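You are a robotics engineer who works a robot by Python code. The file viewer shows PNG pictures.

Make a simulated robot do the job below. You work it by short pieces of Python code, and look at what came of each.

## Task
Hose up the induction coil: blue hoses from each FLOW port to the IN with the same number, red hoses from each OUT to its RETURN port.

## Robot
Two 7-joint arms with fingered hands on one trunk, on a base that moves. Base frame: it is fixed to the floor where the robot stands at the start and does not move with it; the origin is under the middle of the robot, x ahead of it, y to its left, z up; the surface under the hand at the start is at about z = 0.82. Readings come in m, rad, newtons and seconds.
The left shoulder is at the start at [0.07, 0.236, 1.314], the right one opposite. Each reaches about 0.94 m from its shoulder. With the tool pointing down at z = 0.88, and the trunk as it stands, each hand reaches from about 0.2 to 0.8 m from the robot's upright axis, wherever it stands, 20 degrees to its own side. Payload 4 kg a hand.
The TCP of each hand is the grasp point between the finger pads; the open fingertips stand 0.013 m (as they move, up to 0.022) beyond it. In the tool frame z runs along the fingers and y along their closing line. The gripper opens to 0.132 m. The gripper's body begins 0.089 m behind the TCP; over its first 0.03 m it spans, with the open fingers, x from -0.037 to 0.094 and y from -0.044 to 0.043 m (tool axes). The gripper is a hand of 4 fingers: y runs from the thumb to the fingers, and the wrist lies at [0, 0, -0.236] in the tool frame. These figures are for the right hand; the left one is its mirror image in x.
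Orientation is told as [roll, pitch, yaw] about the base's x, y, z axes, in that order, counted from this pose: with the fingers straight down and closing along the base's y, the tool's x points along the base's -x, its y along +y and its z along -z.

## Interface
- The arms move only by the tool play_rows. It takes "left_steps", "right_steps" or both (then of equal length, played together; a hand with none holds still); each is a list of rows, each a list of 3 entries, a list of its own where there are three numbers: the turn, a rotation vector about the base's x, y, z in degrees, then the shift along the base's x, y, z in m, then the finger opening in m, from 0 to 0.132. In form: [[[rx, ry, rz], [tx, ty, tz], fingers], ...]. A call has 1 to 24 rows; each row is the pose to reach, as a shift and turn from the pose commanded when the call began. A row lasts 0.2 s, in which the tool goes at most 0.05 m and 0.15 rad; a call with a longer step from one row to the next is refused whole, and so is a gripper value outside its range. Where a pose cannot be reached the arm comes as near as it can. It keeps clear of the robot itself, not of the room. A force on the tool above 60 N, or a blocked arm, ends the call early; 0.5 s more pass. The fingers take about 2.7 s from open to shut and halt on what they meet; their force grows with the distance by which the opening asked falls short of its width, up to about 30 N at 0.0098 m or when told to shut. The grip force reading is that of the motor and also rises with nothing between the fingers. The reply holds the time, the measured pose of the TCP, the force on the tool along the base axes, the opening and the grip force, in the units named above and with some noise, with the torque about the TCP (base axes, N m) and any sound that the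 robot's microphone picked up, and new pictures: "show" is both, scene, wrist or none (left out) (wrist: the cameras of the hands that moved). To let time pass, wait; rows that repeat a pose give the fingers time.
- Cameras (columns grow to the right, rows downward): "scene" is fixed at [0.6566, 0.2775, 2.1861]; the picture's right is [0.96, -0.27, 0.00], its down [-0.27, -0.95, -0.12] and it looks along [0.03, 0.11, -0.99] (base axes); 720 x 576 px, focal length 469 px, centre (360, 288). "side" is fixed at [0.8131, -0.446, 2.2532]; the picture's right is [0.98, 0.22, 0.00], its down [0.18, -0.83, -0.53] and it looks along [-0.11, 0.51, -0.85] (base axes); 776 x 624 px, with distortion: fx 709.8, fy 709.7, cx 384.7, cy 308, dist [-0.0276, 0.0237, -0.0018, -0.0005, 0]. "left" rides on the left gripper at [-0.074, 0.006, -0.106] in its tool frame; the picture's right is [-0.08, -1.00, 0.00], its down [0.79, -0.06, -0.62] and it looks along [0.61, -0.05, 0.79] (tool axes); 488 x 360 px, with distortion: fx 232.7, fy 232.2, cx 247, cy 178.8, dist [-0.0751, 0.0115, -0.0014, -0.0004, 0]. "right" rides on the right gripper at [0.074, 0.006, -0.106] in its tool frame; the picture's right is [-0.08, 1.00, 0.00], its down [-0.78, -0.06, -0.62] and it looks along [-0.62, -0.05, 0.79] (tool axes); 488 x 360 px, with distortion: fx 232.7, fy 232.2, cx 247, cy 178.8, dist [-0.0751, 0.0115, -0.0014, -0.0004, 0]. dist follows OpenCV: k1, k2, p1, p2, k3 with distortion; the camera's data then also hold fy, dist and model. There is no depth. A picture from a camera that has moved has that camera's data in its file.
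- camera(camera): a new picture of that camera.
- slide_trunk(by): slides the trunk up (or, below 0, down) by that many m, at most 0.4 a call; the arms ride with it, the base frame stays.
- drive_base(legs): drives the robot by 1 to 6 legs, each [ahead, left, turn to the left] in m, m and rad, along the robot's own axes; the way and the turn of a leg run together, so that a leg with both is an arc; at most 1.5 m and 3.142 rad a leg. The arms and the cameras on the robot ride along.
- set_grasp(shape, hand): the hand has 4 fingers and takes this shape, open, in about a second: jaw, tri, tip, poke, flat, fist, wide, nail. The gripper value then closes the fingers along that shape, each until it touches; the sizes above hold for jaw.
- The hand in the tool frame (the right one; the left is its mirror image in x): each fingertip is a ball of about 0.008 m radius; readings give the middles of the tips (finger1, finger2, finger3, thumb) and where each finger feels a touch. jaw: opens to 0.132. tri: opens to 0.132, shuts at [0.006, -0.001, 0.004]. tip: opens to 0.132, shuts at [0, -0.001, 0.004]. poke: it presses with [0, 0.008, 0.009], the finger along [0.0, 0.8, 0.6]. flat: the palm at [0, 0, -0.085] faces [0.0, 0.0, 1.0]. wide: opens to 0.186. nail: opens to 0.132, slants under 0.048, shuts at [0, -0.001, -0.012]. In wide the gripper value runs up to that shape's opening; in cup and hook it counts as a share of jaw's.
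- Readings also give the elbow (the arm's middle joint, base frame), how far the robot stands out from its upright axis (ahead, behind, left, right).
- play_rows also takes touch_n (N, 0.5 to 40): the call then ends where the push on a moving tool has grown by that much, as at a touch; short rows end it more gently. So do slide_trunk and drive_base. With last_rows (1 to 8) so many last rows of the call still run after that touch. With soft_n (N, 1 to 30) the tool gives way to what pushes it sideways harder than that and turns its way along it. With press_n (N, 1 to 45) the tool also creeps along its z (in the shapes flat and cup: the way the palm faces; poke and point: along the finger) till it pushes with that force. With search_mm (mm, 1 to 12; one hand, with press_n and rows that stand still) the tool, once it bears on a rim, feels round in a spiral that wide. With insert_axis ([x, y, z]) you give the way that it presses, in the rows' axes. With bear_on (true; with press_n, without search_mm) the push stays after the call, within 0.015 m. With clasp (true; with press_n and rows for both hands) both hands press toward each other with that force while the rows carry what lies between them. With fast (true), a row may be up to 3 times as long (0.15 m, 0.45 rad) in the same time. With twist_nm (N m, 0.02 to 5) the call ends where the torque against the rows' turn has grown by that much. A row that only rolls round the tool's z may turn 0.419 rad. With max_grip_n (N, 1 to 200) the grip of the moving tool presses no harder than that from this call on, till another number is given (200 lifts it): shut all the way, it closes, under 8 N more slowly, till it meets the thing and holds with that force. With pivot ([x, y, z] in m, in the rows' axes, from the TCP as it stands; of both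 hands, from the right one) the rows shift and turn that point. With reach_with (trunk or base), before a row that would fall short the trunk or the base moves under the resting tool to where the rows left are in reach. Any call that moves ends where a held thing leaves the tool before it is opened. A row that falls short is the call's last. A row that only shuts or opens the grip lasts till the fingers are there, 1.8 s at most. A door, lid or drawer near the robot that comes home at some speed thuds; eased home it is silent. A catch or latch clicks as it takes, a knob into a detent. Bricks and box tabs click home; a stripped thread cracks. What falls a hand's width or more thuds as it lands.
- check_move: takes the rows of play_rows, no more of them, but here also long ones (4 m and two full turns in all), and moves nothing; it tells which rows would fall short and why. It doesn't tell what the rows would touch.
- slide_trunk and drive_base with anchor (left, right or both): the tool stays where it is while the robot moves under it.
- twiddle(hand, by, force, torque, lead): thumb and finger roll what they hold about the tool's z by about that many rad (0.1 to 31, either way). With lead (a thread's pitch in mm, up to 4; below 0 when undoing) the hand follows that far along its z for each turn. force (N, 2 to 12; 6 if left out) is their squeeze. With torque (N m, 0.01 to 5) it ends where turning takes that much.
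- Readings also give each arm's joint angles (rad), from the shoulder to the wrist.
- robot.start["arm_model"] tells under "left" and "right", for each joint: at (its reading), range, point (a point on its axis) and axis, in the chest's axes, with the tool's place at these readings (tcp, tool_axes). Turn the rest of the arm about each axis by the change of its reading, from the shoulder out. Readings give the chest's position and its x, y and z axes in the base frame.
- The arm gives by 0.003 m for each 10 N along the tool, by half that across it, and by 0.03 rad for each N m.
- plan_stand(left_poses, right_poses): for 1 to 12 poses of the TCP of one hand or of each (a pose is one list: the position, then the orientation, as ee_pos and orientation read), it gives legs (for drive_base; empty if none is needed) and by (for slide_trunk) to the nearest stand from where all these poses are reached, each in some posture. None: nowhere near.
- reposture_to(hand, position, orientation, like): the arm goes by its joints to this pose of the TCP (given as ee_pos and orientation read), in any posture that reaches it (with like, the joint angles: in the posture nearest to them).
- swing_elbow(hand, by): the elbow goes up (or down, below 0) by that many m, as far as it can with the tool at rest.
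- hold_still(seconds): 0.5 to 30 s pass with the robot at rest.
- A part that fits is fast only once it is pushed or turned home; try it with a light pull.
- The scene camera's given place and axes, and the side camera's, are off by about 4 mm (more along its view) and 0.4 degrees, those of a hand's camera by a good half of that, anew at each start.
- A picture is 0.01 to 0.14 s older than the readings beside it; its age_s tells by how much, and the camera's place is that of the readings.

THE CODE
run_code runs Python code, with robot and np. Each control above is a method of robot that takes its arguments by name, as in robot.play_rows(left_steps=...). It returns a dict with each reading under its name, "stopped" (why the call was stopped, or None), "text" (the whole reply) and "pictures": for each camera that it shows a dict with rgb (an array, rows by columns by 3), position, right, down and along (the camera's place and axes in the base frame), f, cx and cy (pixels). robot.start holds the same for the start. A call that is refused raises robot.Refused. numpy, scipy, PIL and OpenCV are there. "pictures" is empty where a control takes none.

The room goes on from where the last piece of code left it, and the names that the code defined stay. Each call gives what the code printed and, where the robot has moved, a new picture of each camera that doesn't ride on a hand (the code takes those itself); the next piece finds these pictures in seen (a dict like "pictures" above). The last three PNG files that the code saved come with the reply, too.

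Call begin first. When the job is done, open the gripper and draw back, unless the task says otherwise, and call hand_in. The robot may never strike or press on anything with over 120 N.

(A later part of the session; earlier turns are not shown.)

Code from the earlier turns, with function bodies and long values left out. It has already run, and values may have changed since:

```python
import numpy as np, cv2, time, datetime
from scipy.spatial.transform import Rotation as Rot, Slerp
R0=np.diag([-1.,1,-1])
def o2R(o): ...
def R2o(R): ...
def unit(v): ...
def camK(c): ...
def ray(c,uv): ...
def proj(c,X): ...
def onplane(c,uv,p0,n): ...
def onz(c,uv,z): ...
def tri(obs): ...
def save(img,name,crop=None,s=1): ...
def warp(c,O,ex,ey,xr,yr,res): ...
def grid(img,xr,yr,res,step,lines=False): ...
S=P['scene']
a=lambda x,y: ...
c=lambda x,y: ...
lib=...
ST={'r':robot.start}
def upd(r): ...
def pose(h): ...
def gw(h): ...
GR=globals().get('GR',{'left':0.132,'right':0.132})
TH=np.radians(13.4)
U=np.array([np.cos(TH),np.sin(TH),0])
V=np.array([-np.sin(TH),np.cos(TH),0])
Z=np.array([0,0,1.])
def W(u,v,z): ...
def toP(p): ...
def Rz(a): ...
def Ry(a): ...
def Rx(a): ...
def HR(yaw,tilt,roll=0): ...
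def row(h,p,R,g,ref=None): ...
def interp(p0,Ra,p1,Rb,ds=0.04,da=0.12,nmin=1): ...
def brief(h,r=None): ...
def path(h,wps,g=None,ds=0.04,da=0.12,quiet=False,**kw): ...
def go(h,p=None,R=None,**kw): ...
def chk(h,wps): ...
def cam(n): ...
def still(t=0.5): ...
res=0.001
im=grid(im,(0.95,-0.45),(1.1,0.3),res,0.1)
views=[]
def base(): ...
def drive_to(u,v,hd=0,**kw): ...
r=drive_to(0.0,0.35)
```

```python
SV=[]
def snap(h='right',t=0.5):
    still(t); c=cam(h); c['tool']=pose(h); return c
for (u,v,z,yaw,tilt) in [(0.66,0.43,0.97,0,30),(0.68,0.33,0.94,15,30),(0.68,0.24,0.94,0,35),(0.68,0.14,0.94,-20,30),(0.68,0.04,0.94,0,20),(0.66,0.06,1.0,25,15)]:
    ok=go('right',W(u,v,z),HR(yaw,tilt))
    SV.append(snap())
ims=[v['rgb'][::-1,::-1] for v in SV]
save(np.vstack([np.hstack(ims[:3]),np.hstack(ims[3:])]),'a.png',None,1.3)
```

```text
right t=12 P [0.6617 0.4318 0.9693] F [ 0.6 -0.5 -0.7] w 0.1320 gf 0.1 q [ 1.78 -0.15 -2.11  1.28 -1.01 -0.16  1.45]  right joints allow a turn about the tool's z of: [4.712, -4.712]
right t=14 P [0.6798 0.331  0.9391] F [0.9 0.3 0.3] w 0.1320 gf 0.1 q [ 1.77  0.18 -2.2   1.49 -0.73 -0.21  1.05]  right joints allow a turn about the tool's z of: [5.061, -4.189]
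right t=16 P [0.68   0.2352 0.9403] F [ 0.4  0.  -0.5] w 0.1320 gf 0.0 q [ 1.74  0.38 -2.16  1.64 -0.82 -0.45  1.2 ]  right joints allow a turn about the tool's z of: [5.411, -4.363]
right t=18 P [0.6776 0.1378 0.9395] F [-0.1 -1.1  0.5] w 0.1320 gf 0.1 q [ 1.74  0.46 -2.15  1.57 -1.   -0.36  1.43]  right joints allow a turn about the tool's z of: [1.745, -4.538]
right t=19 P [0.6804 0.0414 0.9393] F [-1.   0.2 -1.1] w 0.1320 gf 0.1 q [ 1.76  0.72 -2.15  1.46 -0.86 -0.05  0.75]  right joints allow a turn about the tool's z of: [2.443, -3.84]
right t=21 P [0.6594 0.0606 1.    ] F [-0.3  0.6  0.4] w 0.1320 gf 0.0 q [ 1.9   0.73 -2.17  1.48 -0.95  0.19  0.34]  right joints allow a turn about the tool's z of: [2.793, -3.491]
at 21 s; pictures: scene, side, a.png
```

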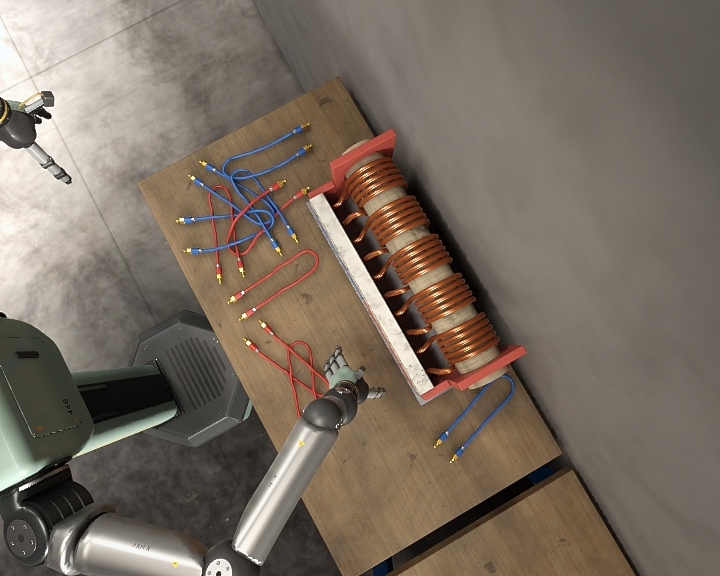

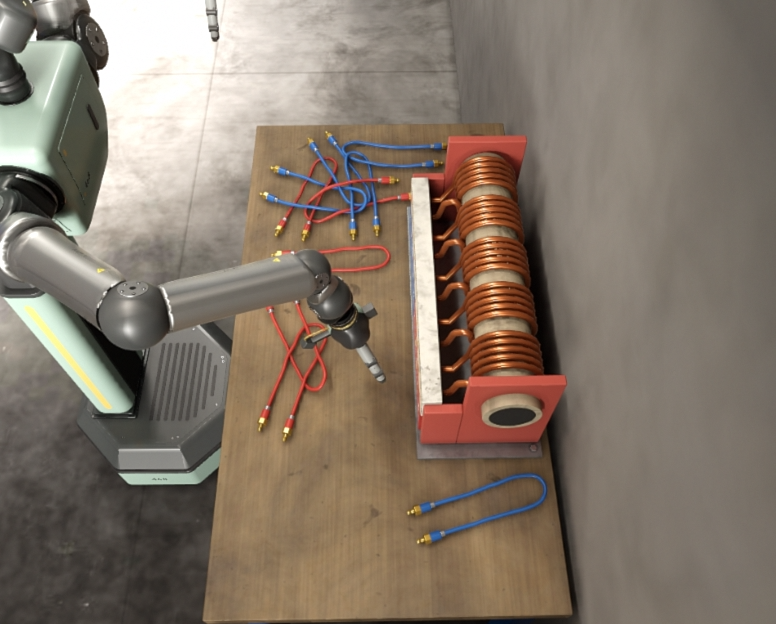

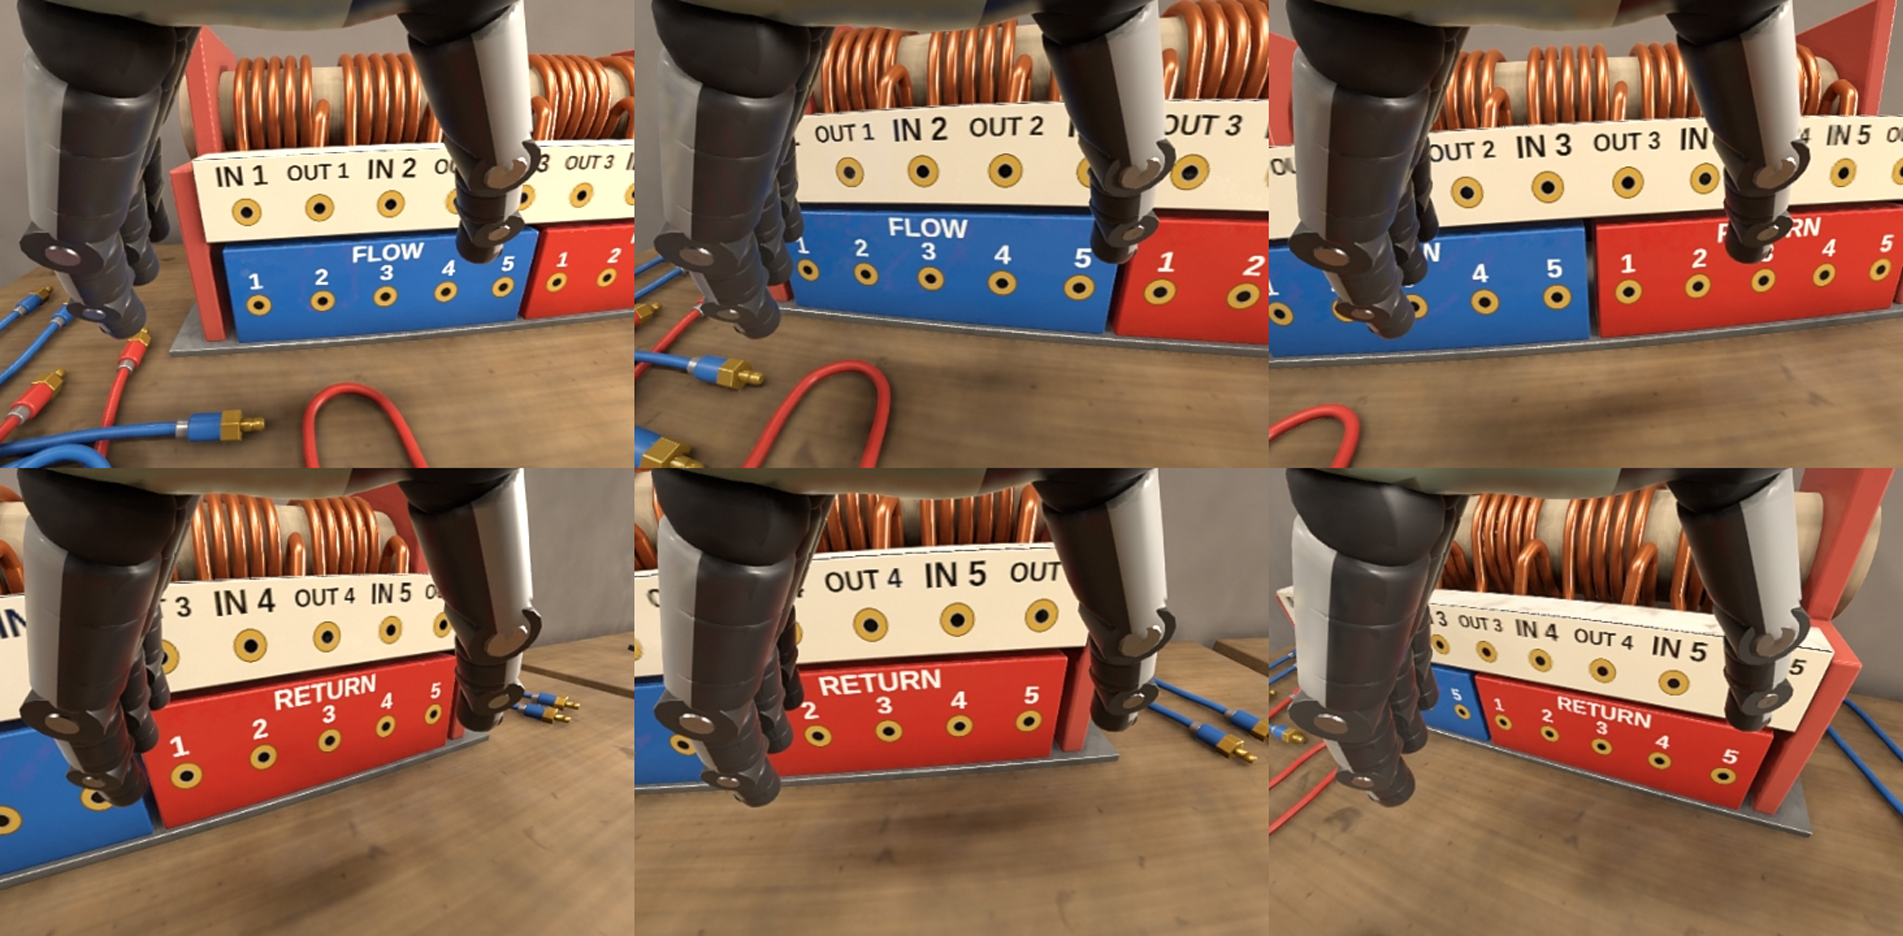

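```python
from scipy.optimize import least_squares
from scipy import ndimage as ndi
def rings(c):
    im=c['rgb']; big=cv2.resize(im,None,fx=4,fy=4,interpolation=cv2.INTER_CUBIC)
    hsv=cv2.cvtColor(big,cv2.COLOR_RGB2HSV)
    m=((hsv[...,0]>=14)&(hsv[...,0]<=28)&(hsv[...,1]>105)&(hsv[...,2]>130)).astype(np.uint8)
    cs,hi=cv2.findContours(m,cv2.RETR_CCOMP,cv2.CHAIN_APPROX_NONE)
    out=[]
    for i,k in enumerate(cs):
        if hi[0][i][3]>=0 or hi[0][i][2]<0 or len(k)<60 or len(k)>500: continue
        e=cv2.fitEllipse(k); A=np.pi*e[1][0]*e[1][1]/4
        if abs(cv2.contourArea(k)/A-1)>0.025 or e[1][0]/e[1][1]<0.55: continue
        ch=[cs[j] for j in range(len(cs)) if hi[0][j][3]==i]; h=max(ch,key=cv2.contourArea)
        if not .12<cv2.contourArea(h)/A<.55: continue
        e2=cv2.fitEllipse(h)
        if np.hypot(e2[0][0]-e[0][0],e2[0][1]-e[0][1])>4: continue
        out.append(((e[0][0]+.5)/4-.5,(e[0][1]+.5)/4-.5,e[1][1]/4,e2[1][1]/4))
    return np.array(out)
for c in SV:
    rg=rings(c); c['rg']=rg
    X=toP(onplane(c,rg[:,:2],W(0.772,0,0),U))
    d=np.linalg.norm(onplane(c,rg[:,:2],W(0.772,0,0),U)-c['position'],axis=1)
    o=np.lexsort((X[:,1],X[:,2]>0.9))
    print(np.c_[X[:,1:],rg[:,2]*d/232.5,rg[:,3]*d/232.5][o])
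    p,R=c['tool']; K,d,Rc,pc=camK(c); print('cam in tool',R.T@(pc-p),R.T@Rc[:,2])
```

```text
[[0.1353 0.87   0.0293 0.0134]
 [0.1927 0.8699 0.0268 0.0121]
 [0.2496 0.8698 0.0244 0.0113]
 [0.3066 0.8698 0.0224 0.0104]
 [0.3635 0.8698 0.0211 0.0101]
 [0.4202 0.8698 0.0207 0.0096]
 [0.4767 0.8698 0.0212 0.0099]
 [0.1933 0.9566 0.0312 0.0129]
 [0.3639 0.9562 0.0236 0.0101]
 [0.4206 0.9561 0.0225 0.0096]
 [0.4772 0.9558 0.0235 0.0104]]
cam in tool [ 0.0741  0.0049 -0.1058] [-0.6136 -0.0478  0.7882]
[[0.1371 0.8701 0.0327 0.0156]
 [0.1946 0.87   0.0277 0.0128]
 [0.2517 0.87   0.0238 0.0111]
 [0.3088 0.8699 0.0215 0.0102]
 [0.3657 0.8697 0.0207 0.0099]
 [0.4225 0.8697 0.0213 0.0102]
 [0.4791 0.8695 0.0224 0.011 ]
 [0.195  0.9572 0.0323 0.015 ]
 [0.3092 0.9567 0.0238 0.0107]
 [0.366  0.9565 0.0234 0.0111]
 [0.4227 0.9563 0.0245 0.0112]]
cam in tool [ 0.073   0.0062 -0.1055] [-0.6146 -0.0469  0.7874]
[[-0.0323  0.8703  0.0295  0.0135]
 [ 0.0252  0.8703  0.0269  0.0125]
 [ 0.0825  0.8703  0.0245  0.0114]
 [ 0.1399  0.8704  0.0225  0.0104]
 [ 0.197   0.8704  0.0214  0.01  ]
 [ 0.2538  0.8704  0.0212  0.0098]
 [ 0.3106  0.8704  0.0223  0.0104]
 [ 0.48    0.8702  0.0296  0.0149]
 [ 0.0257  0.9574  0.031   0.0133]
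 [ 0.1403  0.9572  0.0253  0.0111]
 [ 0.1972  0.9571  0.0235  0.0101]
 [ 0.2541  0.957   0.0231  0.0107]
 [ 0.3108  0.9569  0.0247  0.012 ]]
cam in tool [ 0.0734  0.0057 -0.1065] [-0.6148 -0.047   0.7873]
[[-0.031   0.8685  0.0221  0.0102]
 [ 0.0265  0.8684  0.0212  0.01  ]
 [ 0.0838  0.8684  0.0209  0.0099]
 [ 0.1413  0.8684  0.0217  0.0102]
 [ 0.1985  0.8683  0.0246  0.012 ]
 [ 0.0271  0.9558  0.0244  0.0103]
 [ 0.0846  0.9557  0.0235  0.0101]
 [ 0.1418  0.9556  0.0233  0.0105]]
cam in tool [ 0.0744  0.0055 -0.1066] [-0.6147 -0.0457  0.7874]
[[-0.0296  0.87    0.0218  0.0103]
 [ 0.0276  0.87    0.0207  0.0098]
 [ 0.0845  0.8699  0.0215  0.0102]
 [ 0.1415  0.8698  0.0232  0.011 ]
 [ 0.2556  0.8698  0.0285  0.0143]
 [-0.0291  0.9572  0.026   0.0109]
 [ 0.028   0.957   0.0238  0.0107]
 [ 0.0851  0.9569  0.0247  0.0115]]
cam in tool [ 0.073   0.0049 -0.1059] [-0.615  -0.0479  0.7871]
[[-0.0297  0.8682  0.0247  0.0119]
 [ 0.0273  0.8681  0.0219  0.0107]
 [ 0.0843  0.8679  0.0206  0.01  ]
 [ 0.1414  0.8679  0.0202  0.01  ]
 [ 0.1983  0.8679  0.0207  0.0101]
 [ 0.0278  0.9552  0.0246  0.0101]
 [ 0.085   0.955   0.023   0.0096]
 [ 0.1419  0.9549  0.0232  0.01  ]
 [ 0.1986  0.9547  0.0245  0.0107]
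 [ 0.2556  0.9546  0.0264  0.0113]]
cam in tool [ 0.0742  0.0051 -0.1061] [-0.6142 -0.0473  0.7878]
at 21 s; pictures: none, as the robot has not moved
```

```python
CAMOFF={'right':np.zeros(6),'left':np.zeros(6)}
def corr(c,x):
    K,d,Rc,p=camK(c); c2=dict(c)
    R2=Rc@Rot.from_rotvec(x[3:]).as_matrix()
    c2['position']=p+Rc@x[:3]; c2['right'],c2['down'],c2['along']=R2.T
    return c2
def portsX(q):
    u0,v0,yaw,zl,zu,du,pitch=q
    out=[]
    for rw in range(2):
        for k in range(10):
            d=(4.5-k)*pitch
            out.append(W(u0+du*rw-np.sin(yaw)*d,v0+np.cos(yaw)*d,[zl,zu][rw]))
    return np.array(out)
q0=np.array([0.772,0.225,0,0.87,0.957,0,0.057])
def mk(views):
    obs=[]
    for c in views:
        uv=proj(c,portsX(q0))
        for r_ in c['rg']:
            d=np.linalg.norm(uv-r_[:2],axis=1); j=d.argmin()
            if d[j]<12: obs.append((c,j,r_[:2]))
    return obs
obs=mk(SV)
def res_(x):
    X=portsX(x[:7]); o=[]
    per=x[13:].reshape(-1,6)
    for i,c in enumerate(SV):
        c2=corr(c,x[7:13]+per[i]); js=[(j,uv) for cc,j,uv in obs if cc is c]
        o+=list(((proj(c2,X[[j for j,_ in js]])-np.array([uv for _,uv in js]))/0.15).ravel())
    o+=list(x[7:10]/0.002)+list(x[10:13]/0.004)+list((per/np.array([.0003]*3+[.001]*3)).ravel())
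    return np.array(o)
sol=least_squares(res_,np.r_[q0,np.zeros(6+6*len(SV))],x_scale=1e-3)
cov=np.linalg.inv(sol.jac.T@sol.jac)
print(sol.x[:13],'\n',np.sqrt(np.diag(cov))[:13],np.sqrt(np.mean(sol.fun**2)))
print(sol.x[13:].reshape(-1,6))
c=SV[0]
im=warp(c,[0,0,0.829],-V,U,(-0.56,-0.45),(0.72,0.65),0.0001)
save(grid(im,(0.56,0.45),(0.72,0.65),0.0001,0.01),'a.png')
```

```text
[ 0.7711  0.225  -0.0045  0.8718  0.9571  0.0001  0.0561 -0.0003  0.0007  0.0022 -0.0015  0.0016  0.0036] 
 [0.0006 0.0007 0.0012 0.0015 0.0014 0.0002 0.0001 0.0007 0.0013 0.0008 0.0018 0.0011 0.0007] 0.5945627247178531
[[ 0.0005  0.0001 -0.0005 -0.0002  0.0004  0.    ]
 [-0.0003  0.      0.0004 -0.0002 -0.0004  0.0001]
 [-0.0006 -0.0004 -0.      0.0008 -0.0005 -0.001 ]
 [-0.0002  0.0005  0.0002 -0.0012 -0.0001  0.0006]
 [ 0.0006 -0.0005  0.0001  0.0012  0.0004 -0.0001]
 [ 0.0001  0.0002 -0.0001 -0.0005  0.0003  0.0005]]
at 21 s; pictures: a.png
```

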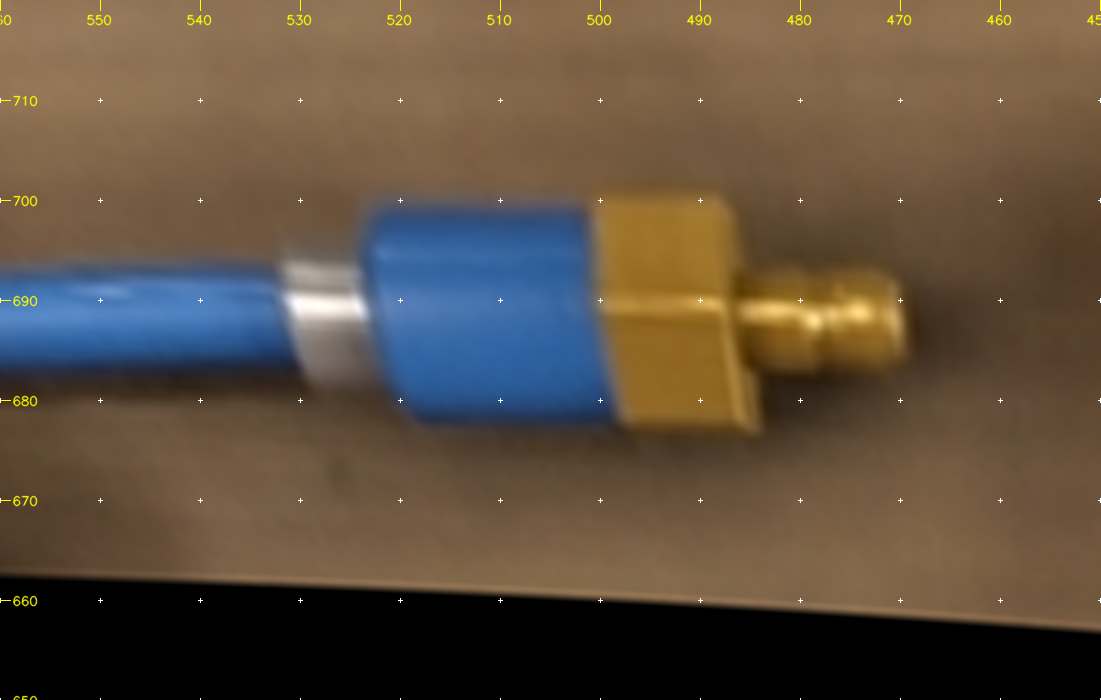

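```python
CAMOFF['right']=sol.x[7:13].copy(); QP=sol.x[:7].copy(); PORT=portsX(QP)
print(toP(PORT))
go('right',W(0.58,0.1,1.0),HR(0,25))
ims=[];sd=[]
for sh in ['tri','tip']:
    r=upd(robot.set_grasp(shape=sh,hand='right'))
    print(sh,r['right_fingertips'],r['right_grip_width'])
    for g in [0.04,0.015]:
        go('right',g=g); still(1.0); print(g,ST['r']['right_fingertips'],ST['r']['right_grip_width'])
        ims.append(cam('right')['rgb'][::-1,::-1]); c=cam('side'); uv=proj(c,pose('right')[0]).astype(int); sd.append(c['rgb'][uv[1]-80:uv[1]+50,uv[0]-90:uv[0]+50])
save(np.vstack([np.hstack(ims[:2]),np.hstack(ims[2:])]),'a.png',None,1.3)
save(np.hstack(sd),'b.png',None,3)
```

```text
[[ 0.7723  0.4773  0.8718]
 [ 0.772   0.4212  0.8718]
 [ 0.7718  0.3652  0.8718]
 [ 0.7715  0.3091  0.8718]
 [ 0.7713  0.253   0.8718]
 [ 0.771   0.197   0.8718]
 [ 0.7708  0.1409  0.8718]
 [ 0.7705  0.0848  0.8718]
 [ 0.7703  0.0288  0.8718]
 [ 0.77   -0.0273  0.8718]
 [ 0.7724  0.4773  0.9571]
 [ 0.7721  0.4212  0.9571]
 [ 0.7719  0.3652  0.9571]
 [ 0.7716  0.3091  0.9571]
 [ 0.7714  0.253   0.9571]
 [ 0.7711  0.197   0.9571]
 [ 0.7709  0.1409  0.9571]
 [ 0.7706  0.0848  0.9571]
 [ 0.7704  0.0288  0.9571]
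 [ 0.7701 -0.0273  0.9571]]
right t=23 P [0.5811 0.0982 1.0021] F [ 0.7 -0.6  0.3] w 0.1320 gf 0.0 q [ 1.9   0.86 -2.09  2.   -1.04 -0.31  1.07]  right joints allow a turn about the tool's z of: [1.92, -4.189]
tri [[0.0231, 0.0744, 0.0047], [0.0003, 0.0742, 0.0051], [-0.0226, 0.101, -0.011], [0.0005, -0.0757, 0.0043]] 0.1321
right t=27 P [0.5812 0.0982 1.0019] F [ 0.5 -0.3 -1.2] w 0.0407 gf 0.0 q [ 1.9   0.86 -2.09  2.   -1.04 -0.31  1.07]  right joints allow a turn about the tool's z of: [1.92, -4.189]
0.04 [[0.0228, 0.0286, 0.0049], [-0.0001, 0.0281, 0.0051], [-0.0226, 0.101, -0.011], [0.0, -0.0296, 0.0032]] 0.0406
right t=29 P [0.5812 0.0982 1.0019] F [ 0.4 -0.6 -0.1] w 0.0136 gf 0.1 q [ 1.9   0.86 -2.09  2.   -1.04 -0.31  1.07]  right joints allow a turn about the tool's z of: [1.92, -4.189]
0.015 [[0.0225, 0.0157, 0.0056], [-0.0003, 0.015, 0.0061], [-0.023, 0.1016, -0.0122], [0.0007, -0.0169, 0.0034]] 0.015
tip [[0.0236, 0.1009, -0.011], [-0.0003, 0.0731, 0.0059], [-0.023, 0.1016, -0.0122], [0.0, -0.0708, 0.0064]] 0.1319
right t=34 P [0.5812 0.0982 1.0019] F [-0.   0.8 -0.4] w 0.0398 gf 0.0 q [ 1.9   0.86 -2.09  2.   -1.04 -0.31  1.07]  right joints allow a turn about the tool's z of: [1.92, -4.189]
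0.04 [[0.0231, 0.1012, -0.0106], [-0.0002, 0.0288, 0.0046], [-0.0227, 0.1032, -0.0131], [0.0006, -0.0304, 0.0037]] 0.04
right t=37 P [0.5812 0.0982 1.0019] F [-0.5 -0.3  0.4] w 0.0141 gf 0.0 q [ 1.9   0.86 -2.09  2.   -1.04 -0.31  1.07]  right joints allow a turn about the tool's z of: [1.92, -4.189]
0.015 [[0.0232, 0.1007, -0.0097], [-0.0005, 0.0149, 0.0051], [-0.0228, 0.102, -0.0122], [-0.0001, -0.0163, 0.0041]] 0.0148
at 38 s; pictures: scene, side, a.png, b.png
```

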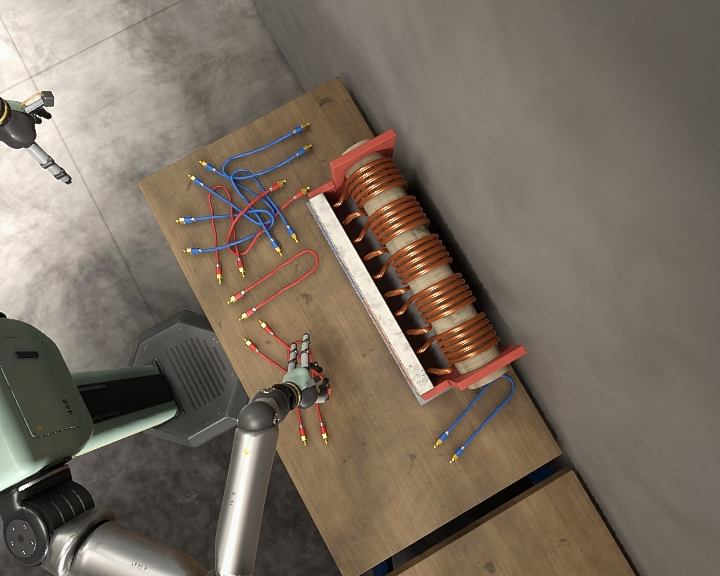

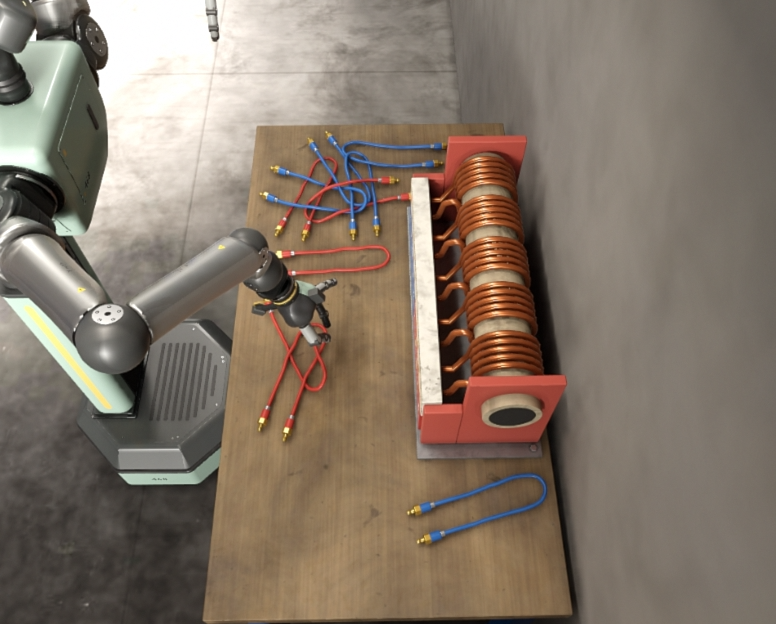

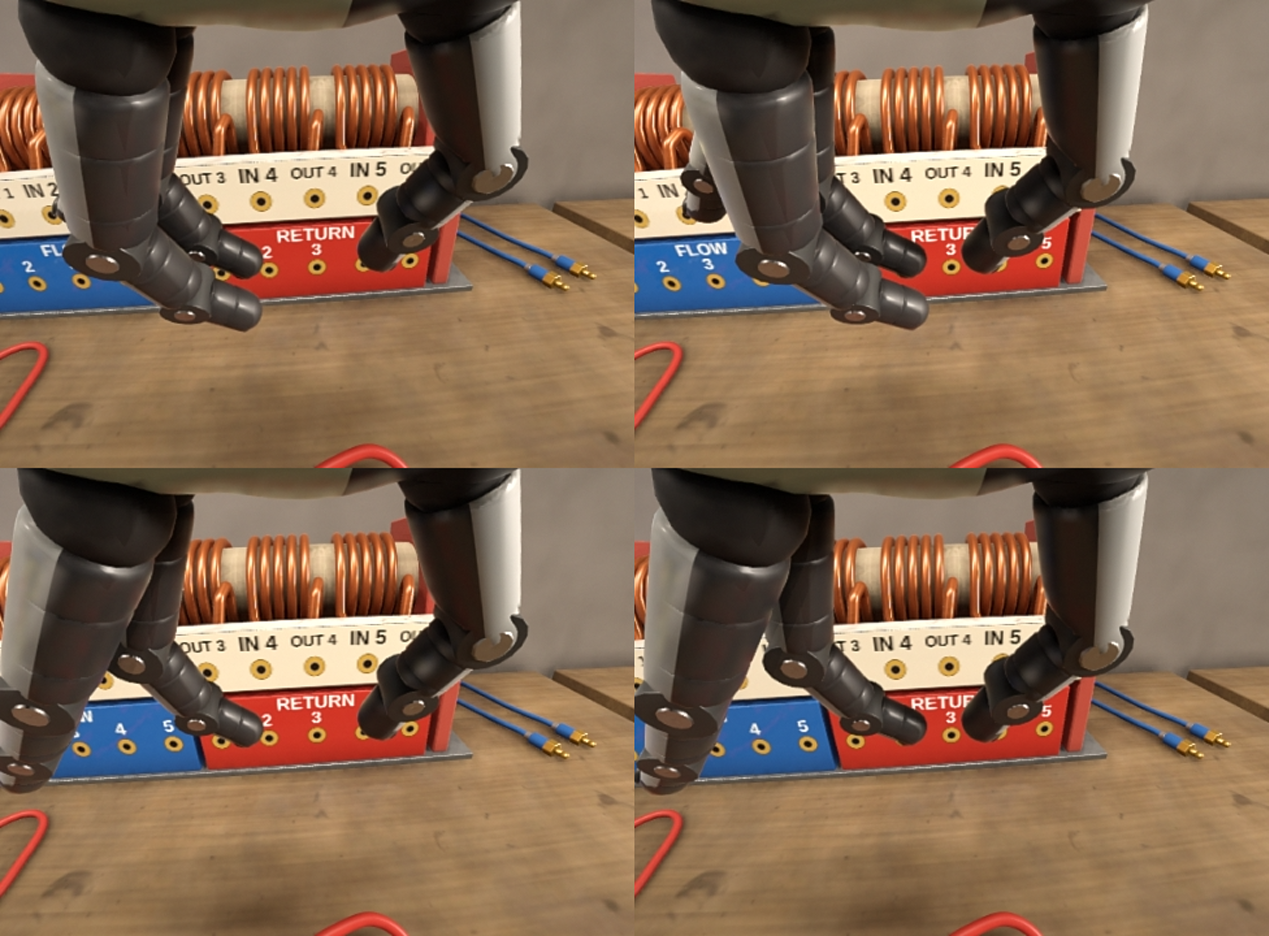

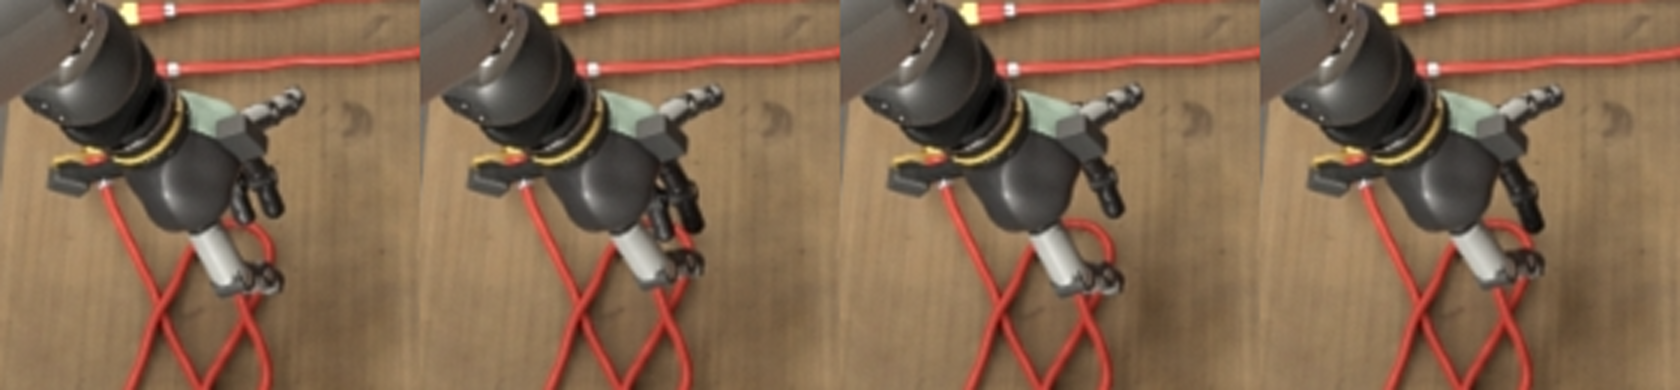

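```python
def snap(h='right',t=0.5):
    if t: still(t)
    c=corr(cam(h),CAMOFF[h]); c['tool']=pose(h); return c
def top(c,vr,ur,res=0.0005,z=0.828,step=0.05):
    im=warp(c,[0,0,z],-V,U,(-vr[0],-vr[1]),ur,res)
    return grid(im,vr,ur,res,step)
go('right',W(0.53,0.12,0.91),HR(0,-5),g=0.06)
c1=snap()
go('right',W(0.53,0.12,1.0),HR(0,0))
drive_to(0.0,0.62)
go('right',W(0.55,0.64,0.96),HR(0,-10))
c2=snap()
go('right',W(0.60,0.64,0.92),HR(0,-10))
c3=snap()
save(top(c1,(0.36,-0.1),(0.64,0.38)),'a.png')
save(np.hstack([c2['rgb'][::-1,::-1],c3['rgb'][::-1,::-1]]),'b.png',None,2)
```

```text
right t=40 P [0.5313 0.1214 0.9096] F [ 0.1 -0.2 -1.6] w 0.0590 gf 0.1 q [ 1.73  0.6  -2.12  1.62 -1.16  0.19  0.99]  right joints allow a turn about the tool's z of: [2.094, -4.189]
right t=41 P [0.53   0.1224 0.9976] F [0.2 0.3 1.5] w 0.0589 gf 0.0 q [ 1.9   0.69 -2.05  1.8  -1.26  0.18  1.08]  right joints allow a turn about the tool's z of: [1.92, -4.189]
base [-0.0025  0.6225] 0.1 None
right t=46 P [0.5509 0.6389 0.9579] F [-0.2 -1.1 -0.3] w 0.0589 gf 0.1 q [ 1.73 -0.04 -2.05  1.13 -1.26  0.5   1.18]  right joints allow a turn about the tool's z of: [1.92, -4.538]
right t=48 P [0.5994 0.6413 0.9195] F [-0.1  0.2 -0.4] w 0.0589 gf 0.0 q [ 1.61 -0.26 -2.28  0.67 -1.22  0.72  0.97]  right joints allow a turn about the tool's z of: [2.269, -4.363]
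at 48 s; pictures: scene, side, a.png, b.png
```

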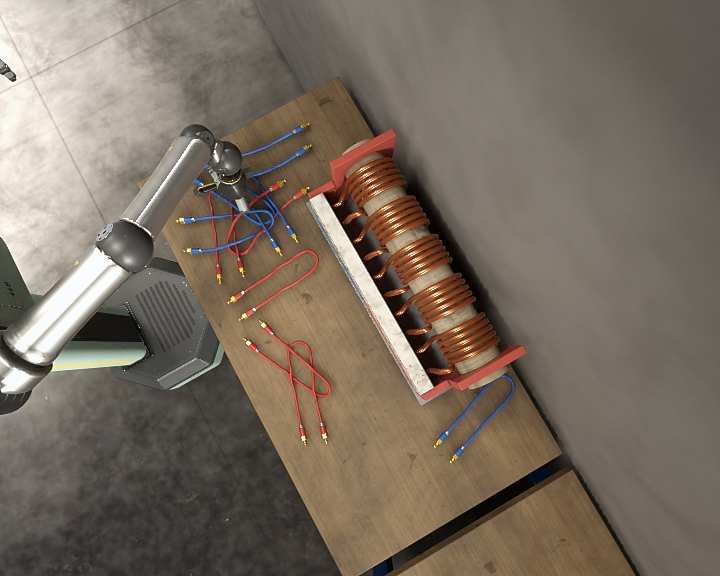

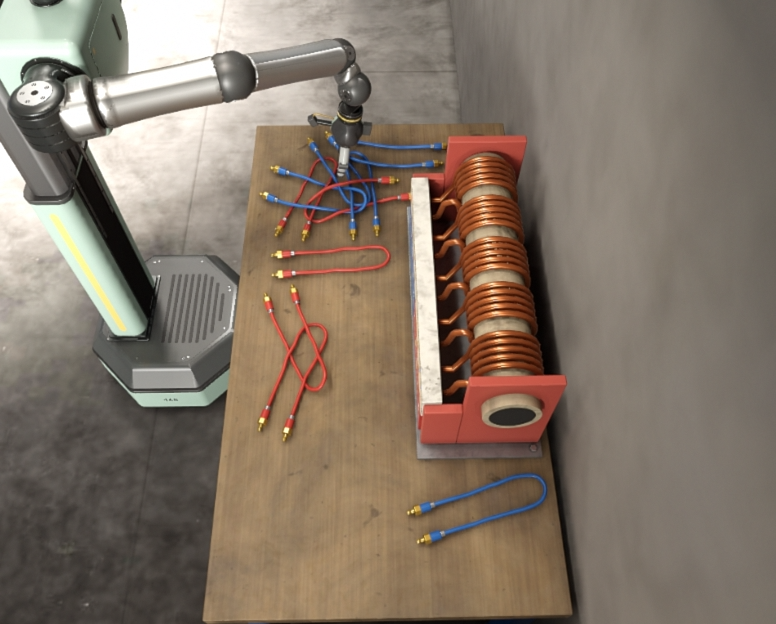

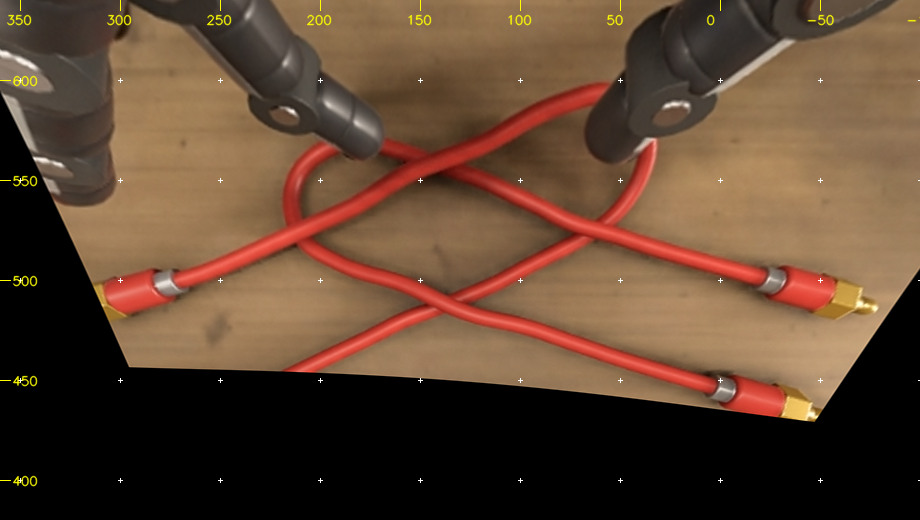

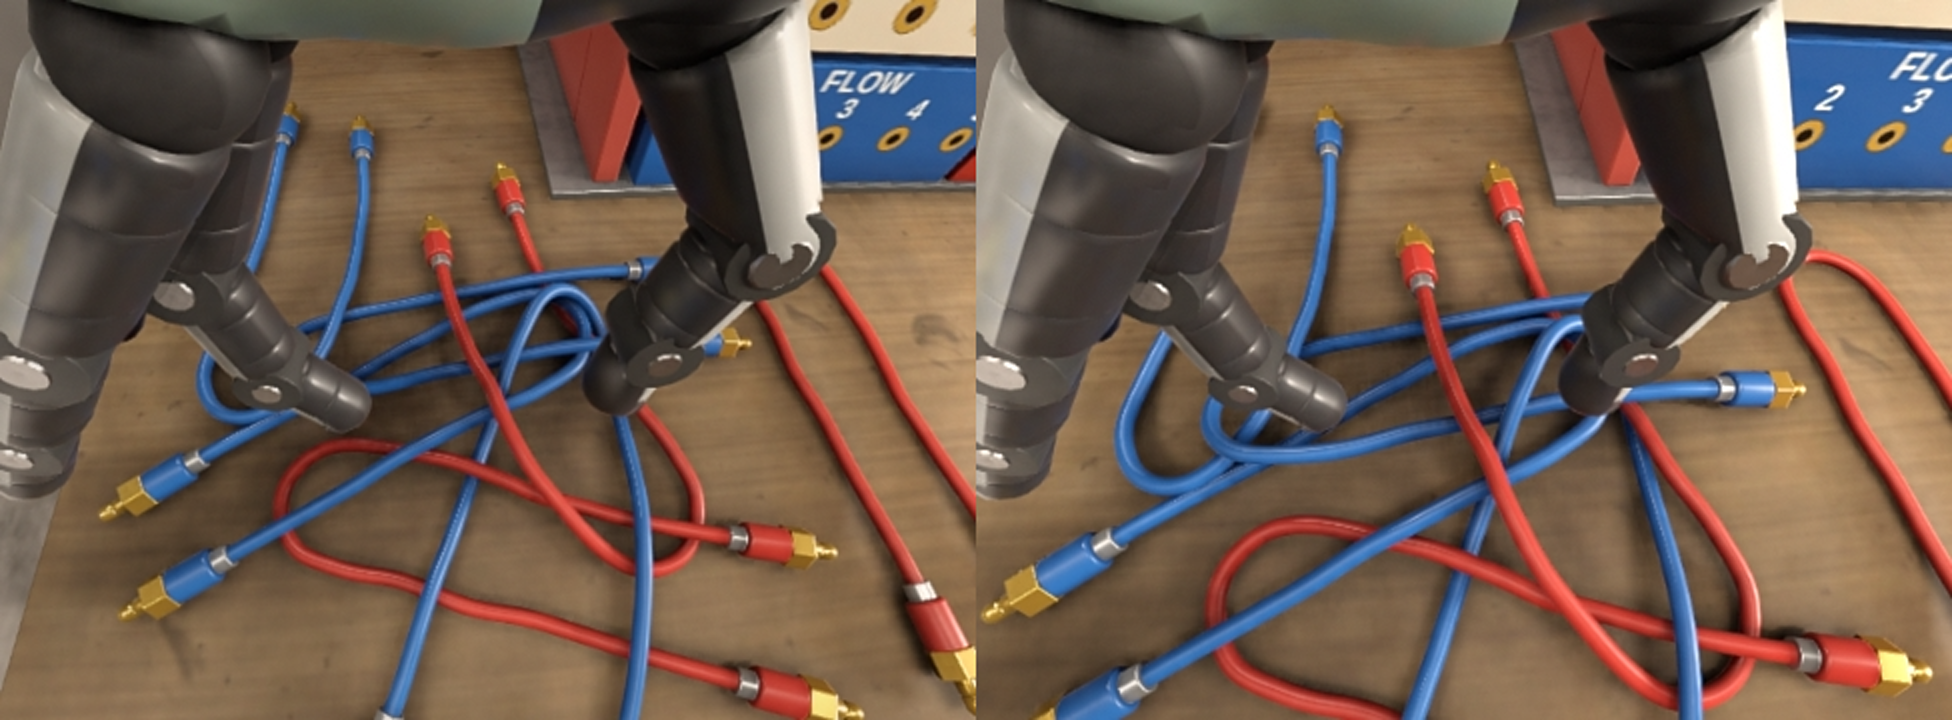

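```python
PIN=np.array([0,-0.0007,0.0045])
def tcp(pinch,R): return np.asarray(pinch)-R@PIN
def pinch(h='right'): p,R=pose(h); return p+R@PIN
go('right',W(0.52,0.5,1.02),HR(20,10),g=0.045)
drive_to(0.0,0.33)
R=HR(105,30,2)
pp=W(0.488,0.292,0.828)
print(chk('right',[(tcp(pp+Z*0.1,R),R),(tcp(pp,R),R),(tcp(pp+Z*0.1,R),R),(W(0.7,-0.027,0.9),HR(0,30)),(W(0.76,-0.027,0.872),HR(0,30))]))
```

```text
right t=50 P [0.5187 0.5014 1.026 ] F [ 0.3  1.2 -1.2] w 0.0449 gf 0.0 q [ 1.95  0.56 -2.    1.98 -1.15  0.05  1.05]  right joints allow a turn about the tool's z of: [1.92, -4.189]
base [0.0007 0.3262] -0.3 None
every row is in reach
right fingertips at the last pose, as now bent (base frame): [[0.697, 0.246, 0.87], [0.742, 0.182, 0.867], [0.738, 0.253, 0.891], [0.755, 0.121, 0.869]]
at 53 s; pictures: scene, side
```

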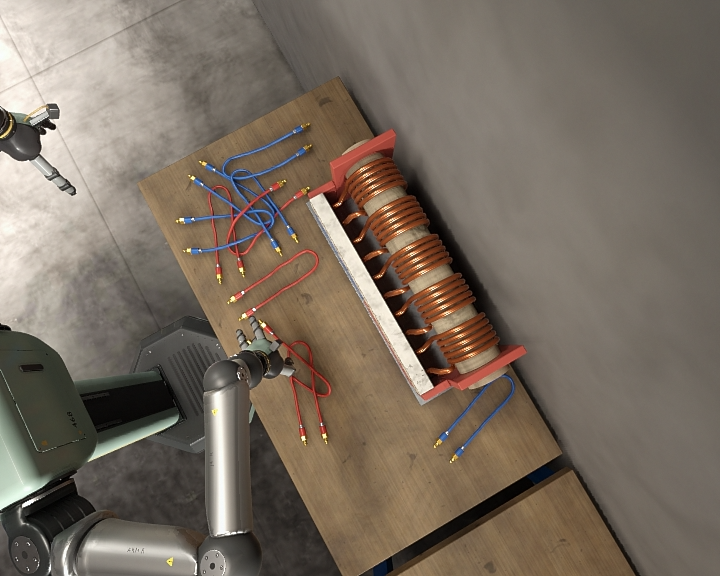

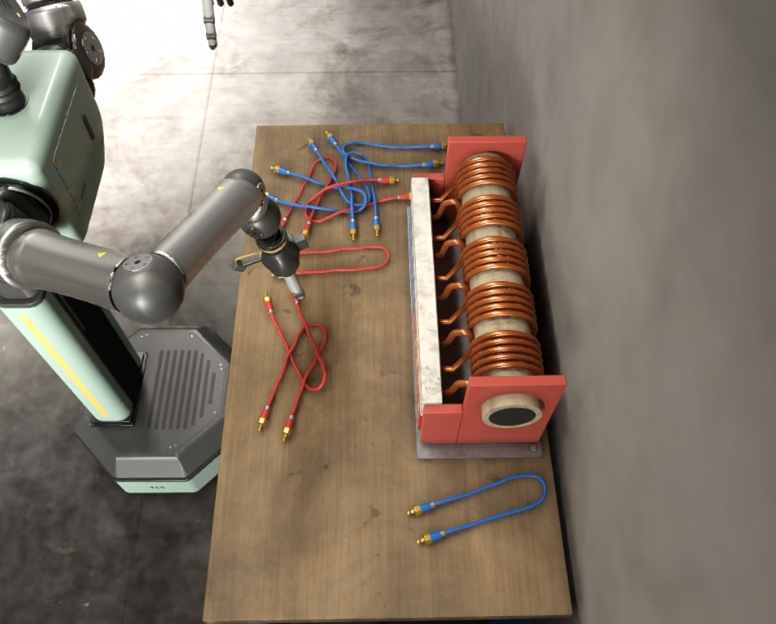

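```python
R=HR(90,30,2)
go('right',tcp(W(0.65,0.28,0.90),R),R)
go('right',tcp(W(0.65,0.28,0.84),R),R)
go('right',tcp(W(0.65,0.28,0.815),R),R,ds=0.002,touch_n=2.5)
r=still(0.6); p,Rr=pose('right'); tips=p+np.array(r['right_fingertips'])@Rr.T
print(r['text']); print(toP(tips))
go('right',tcp(W(0.65,0.28,0.89),R),R)
R=HR(105,30,2)
go('right',tcp(W(0.488,0.292,0.875),R),R)
c=snap()
save(c['rgb'][::-1,::-1],'a.png',None,2)
save(top(c,(0.35,0.24),(0.53,0.45),0.00015,step=0.01),'b.png')
```

```text
right t=55 P [0.6524 0.2813 0.9035] F [ 0.6 -0.8  0.2] w 0.0447 gf 0.0 q [ 1.61  0.29 -2.2   1.1  -0.55  0.63 -0.48]  right joints allow a turn about the tool's z of: [4.363, -2.793]
right t=57 P [0.6467 0.2757 0.8408] F [ 0.4  0.7 -0.4] w 0.0447 gf 0.0 q [ 1.48  0.27 -2.22  1.   -0.49  0.6  -0.52]  right joints allow a turn about the tool's z of: [4.538, -2.793]
PATH off: 0.0178 m 0.008 rad
right t=59 P [0.6479 0.2764 0.8366] F [ 0.1 -0.2  0.7] w 0.0447 gf 0.1 q [ 1.47  0.25 -2.22  0.98 -0.49  0.61 -0.53] STOP:stopped in row 6 (right hand): the force on the tool changed by as much as was asked; the commanded pose now lies on the row's line, as far along as the tool got right joints allow a turn about the tool's z of: [4.538, -2.793] | stopped in row 6 (right hand): the force on the tool changed by as much as was asked; the commanded pose now lies on the row's line, as far along as the tool got
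clock: 59.2
left_ee_pos: [0.1405, 0.8352, 1.2304]
left_orientation: [-0.001, 0.001, 0.225]
left_force: [-0.1, -0.1, -0.1]
left_mean force: [-0.12, 0.14, 0.26]
left_torque: [-0.02, 0.01, -0.02]
left_grip_width: 0.132
left_grip_force: 0.0
left_shape: jaw
left_fingertips: [[-0.0222, 0.0739, 0.0049], [-0.0001, 0.0734, 0.0054], [0.0226, 0.074, 0.005], [0.0003, -0.0758, 0.004]]
left_joint angles: [0.279, 2.56, -0.243, 2.192, -1.021, 0.826, -2.55]
left_elbow: [-0.1532, 0.7442, 1.5942]
right_ee_pos: [0.5661, 0.4189, 0.8369]
right_orientation: [0.034, -0.526, 1.786]
right_force: [-0.1, -0.3, 1.1]
right_mean force: [-0.1, -0.13, 0.94]
right_torque: [0.01, -0.03, 0.03]
right_grip_width: 0.0441
right_grip_force: 0.1
right_shape: tip
right_fingertips: [[0.0222, 0.1032, -0.0117], [-0.0003, 0.0302, 0.0053], [-0.0227, 0.1004, -0.0097], [-0.0005, -0.0316, 0.004]]
right_touch: [-, -, -, [0.0056, -0.0359, 0.0137]]
right_joint angles: [1.471, 0.253, -2.218, 0.977, -0.489, 0.607, -0.531]
right_elbow: [0.3886, 0.1184, 1.2598]
trunk travel left (down, up): [-0.794, 0.146]
robot x, y, heading: [-0.0749, 0.3176, 0.228]
stands out: [0.72, 0.288, 0.538, 0.382]
chest position: [-0.072, 0.3216, 1.3144]
chest axes: [[0.9747, 0.2234, -0.0029], [-0.2234, 0.9747, -0.0009], [0.0026, 0.0016, 1.0]]
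[[0.5445 0.2514 0.8389]
 [0.6175 0.2793 0.8334]
 [0.548  0.2912 0.8596]
 [0.6793 0.2787 0.8328]]
right t=60 P [0.65   0.2785 0.8917] F [0.  0.  1.2] w 0.0457 gf 0.0 q [ 1.58  0.29 -2.19  1.08 -0.56  0.61 -0.5 ]  right joints allow a turn about the tool's z of: [4.363, -2.793]
right t=62 P [0.489  0.2889 0.8784] F [-0.1  0.1  1.2] w 0.0457 gf 0.2 q [ 1.62  0.49 -2.18  1.65 -0.58  0.35 -0.61]  right joints allow a turn about the tool's z of: [4.014, -2.618]
at 62 s; pictures: scene, side, a.png, b.png
```

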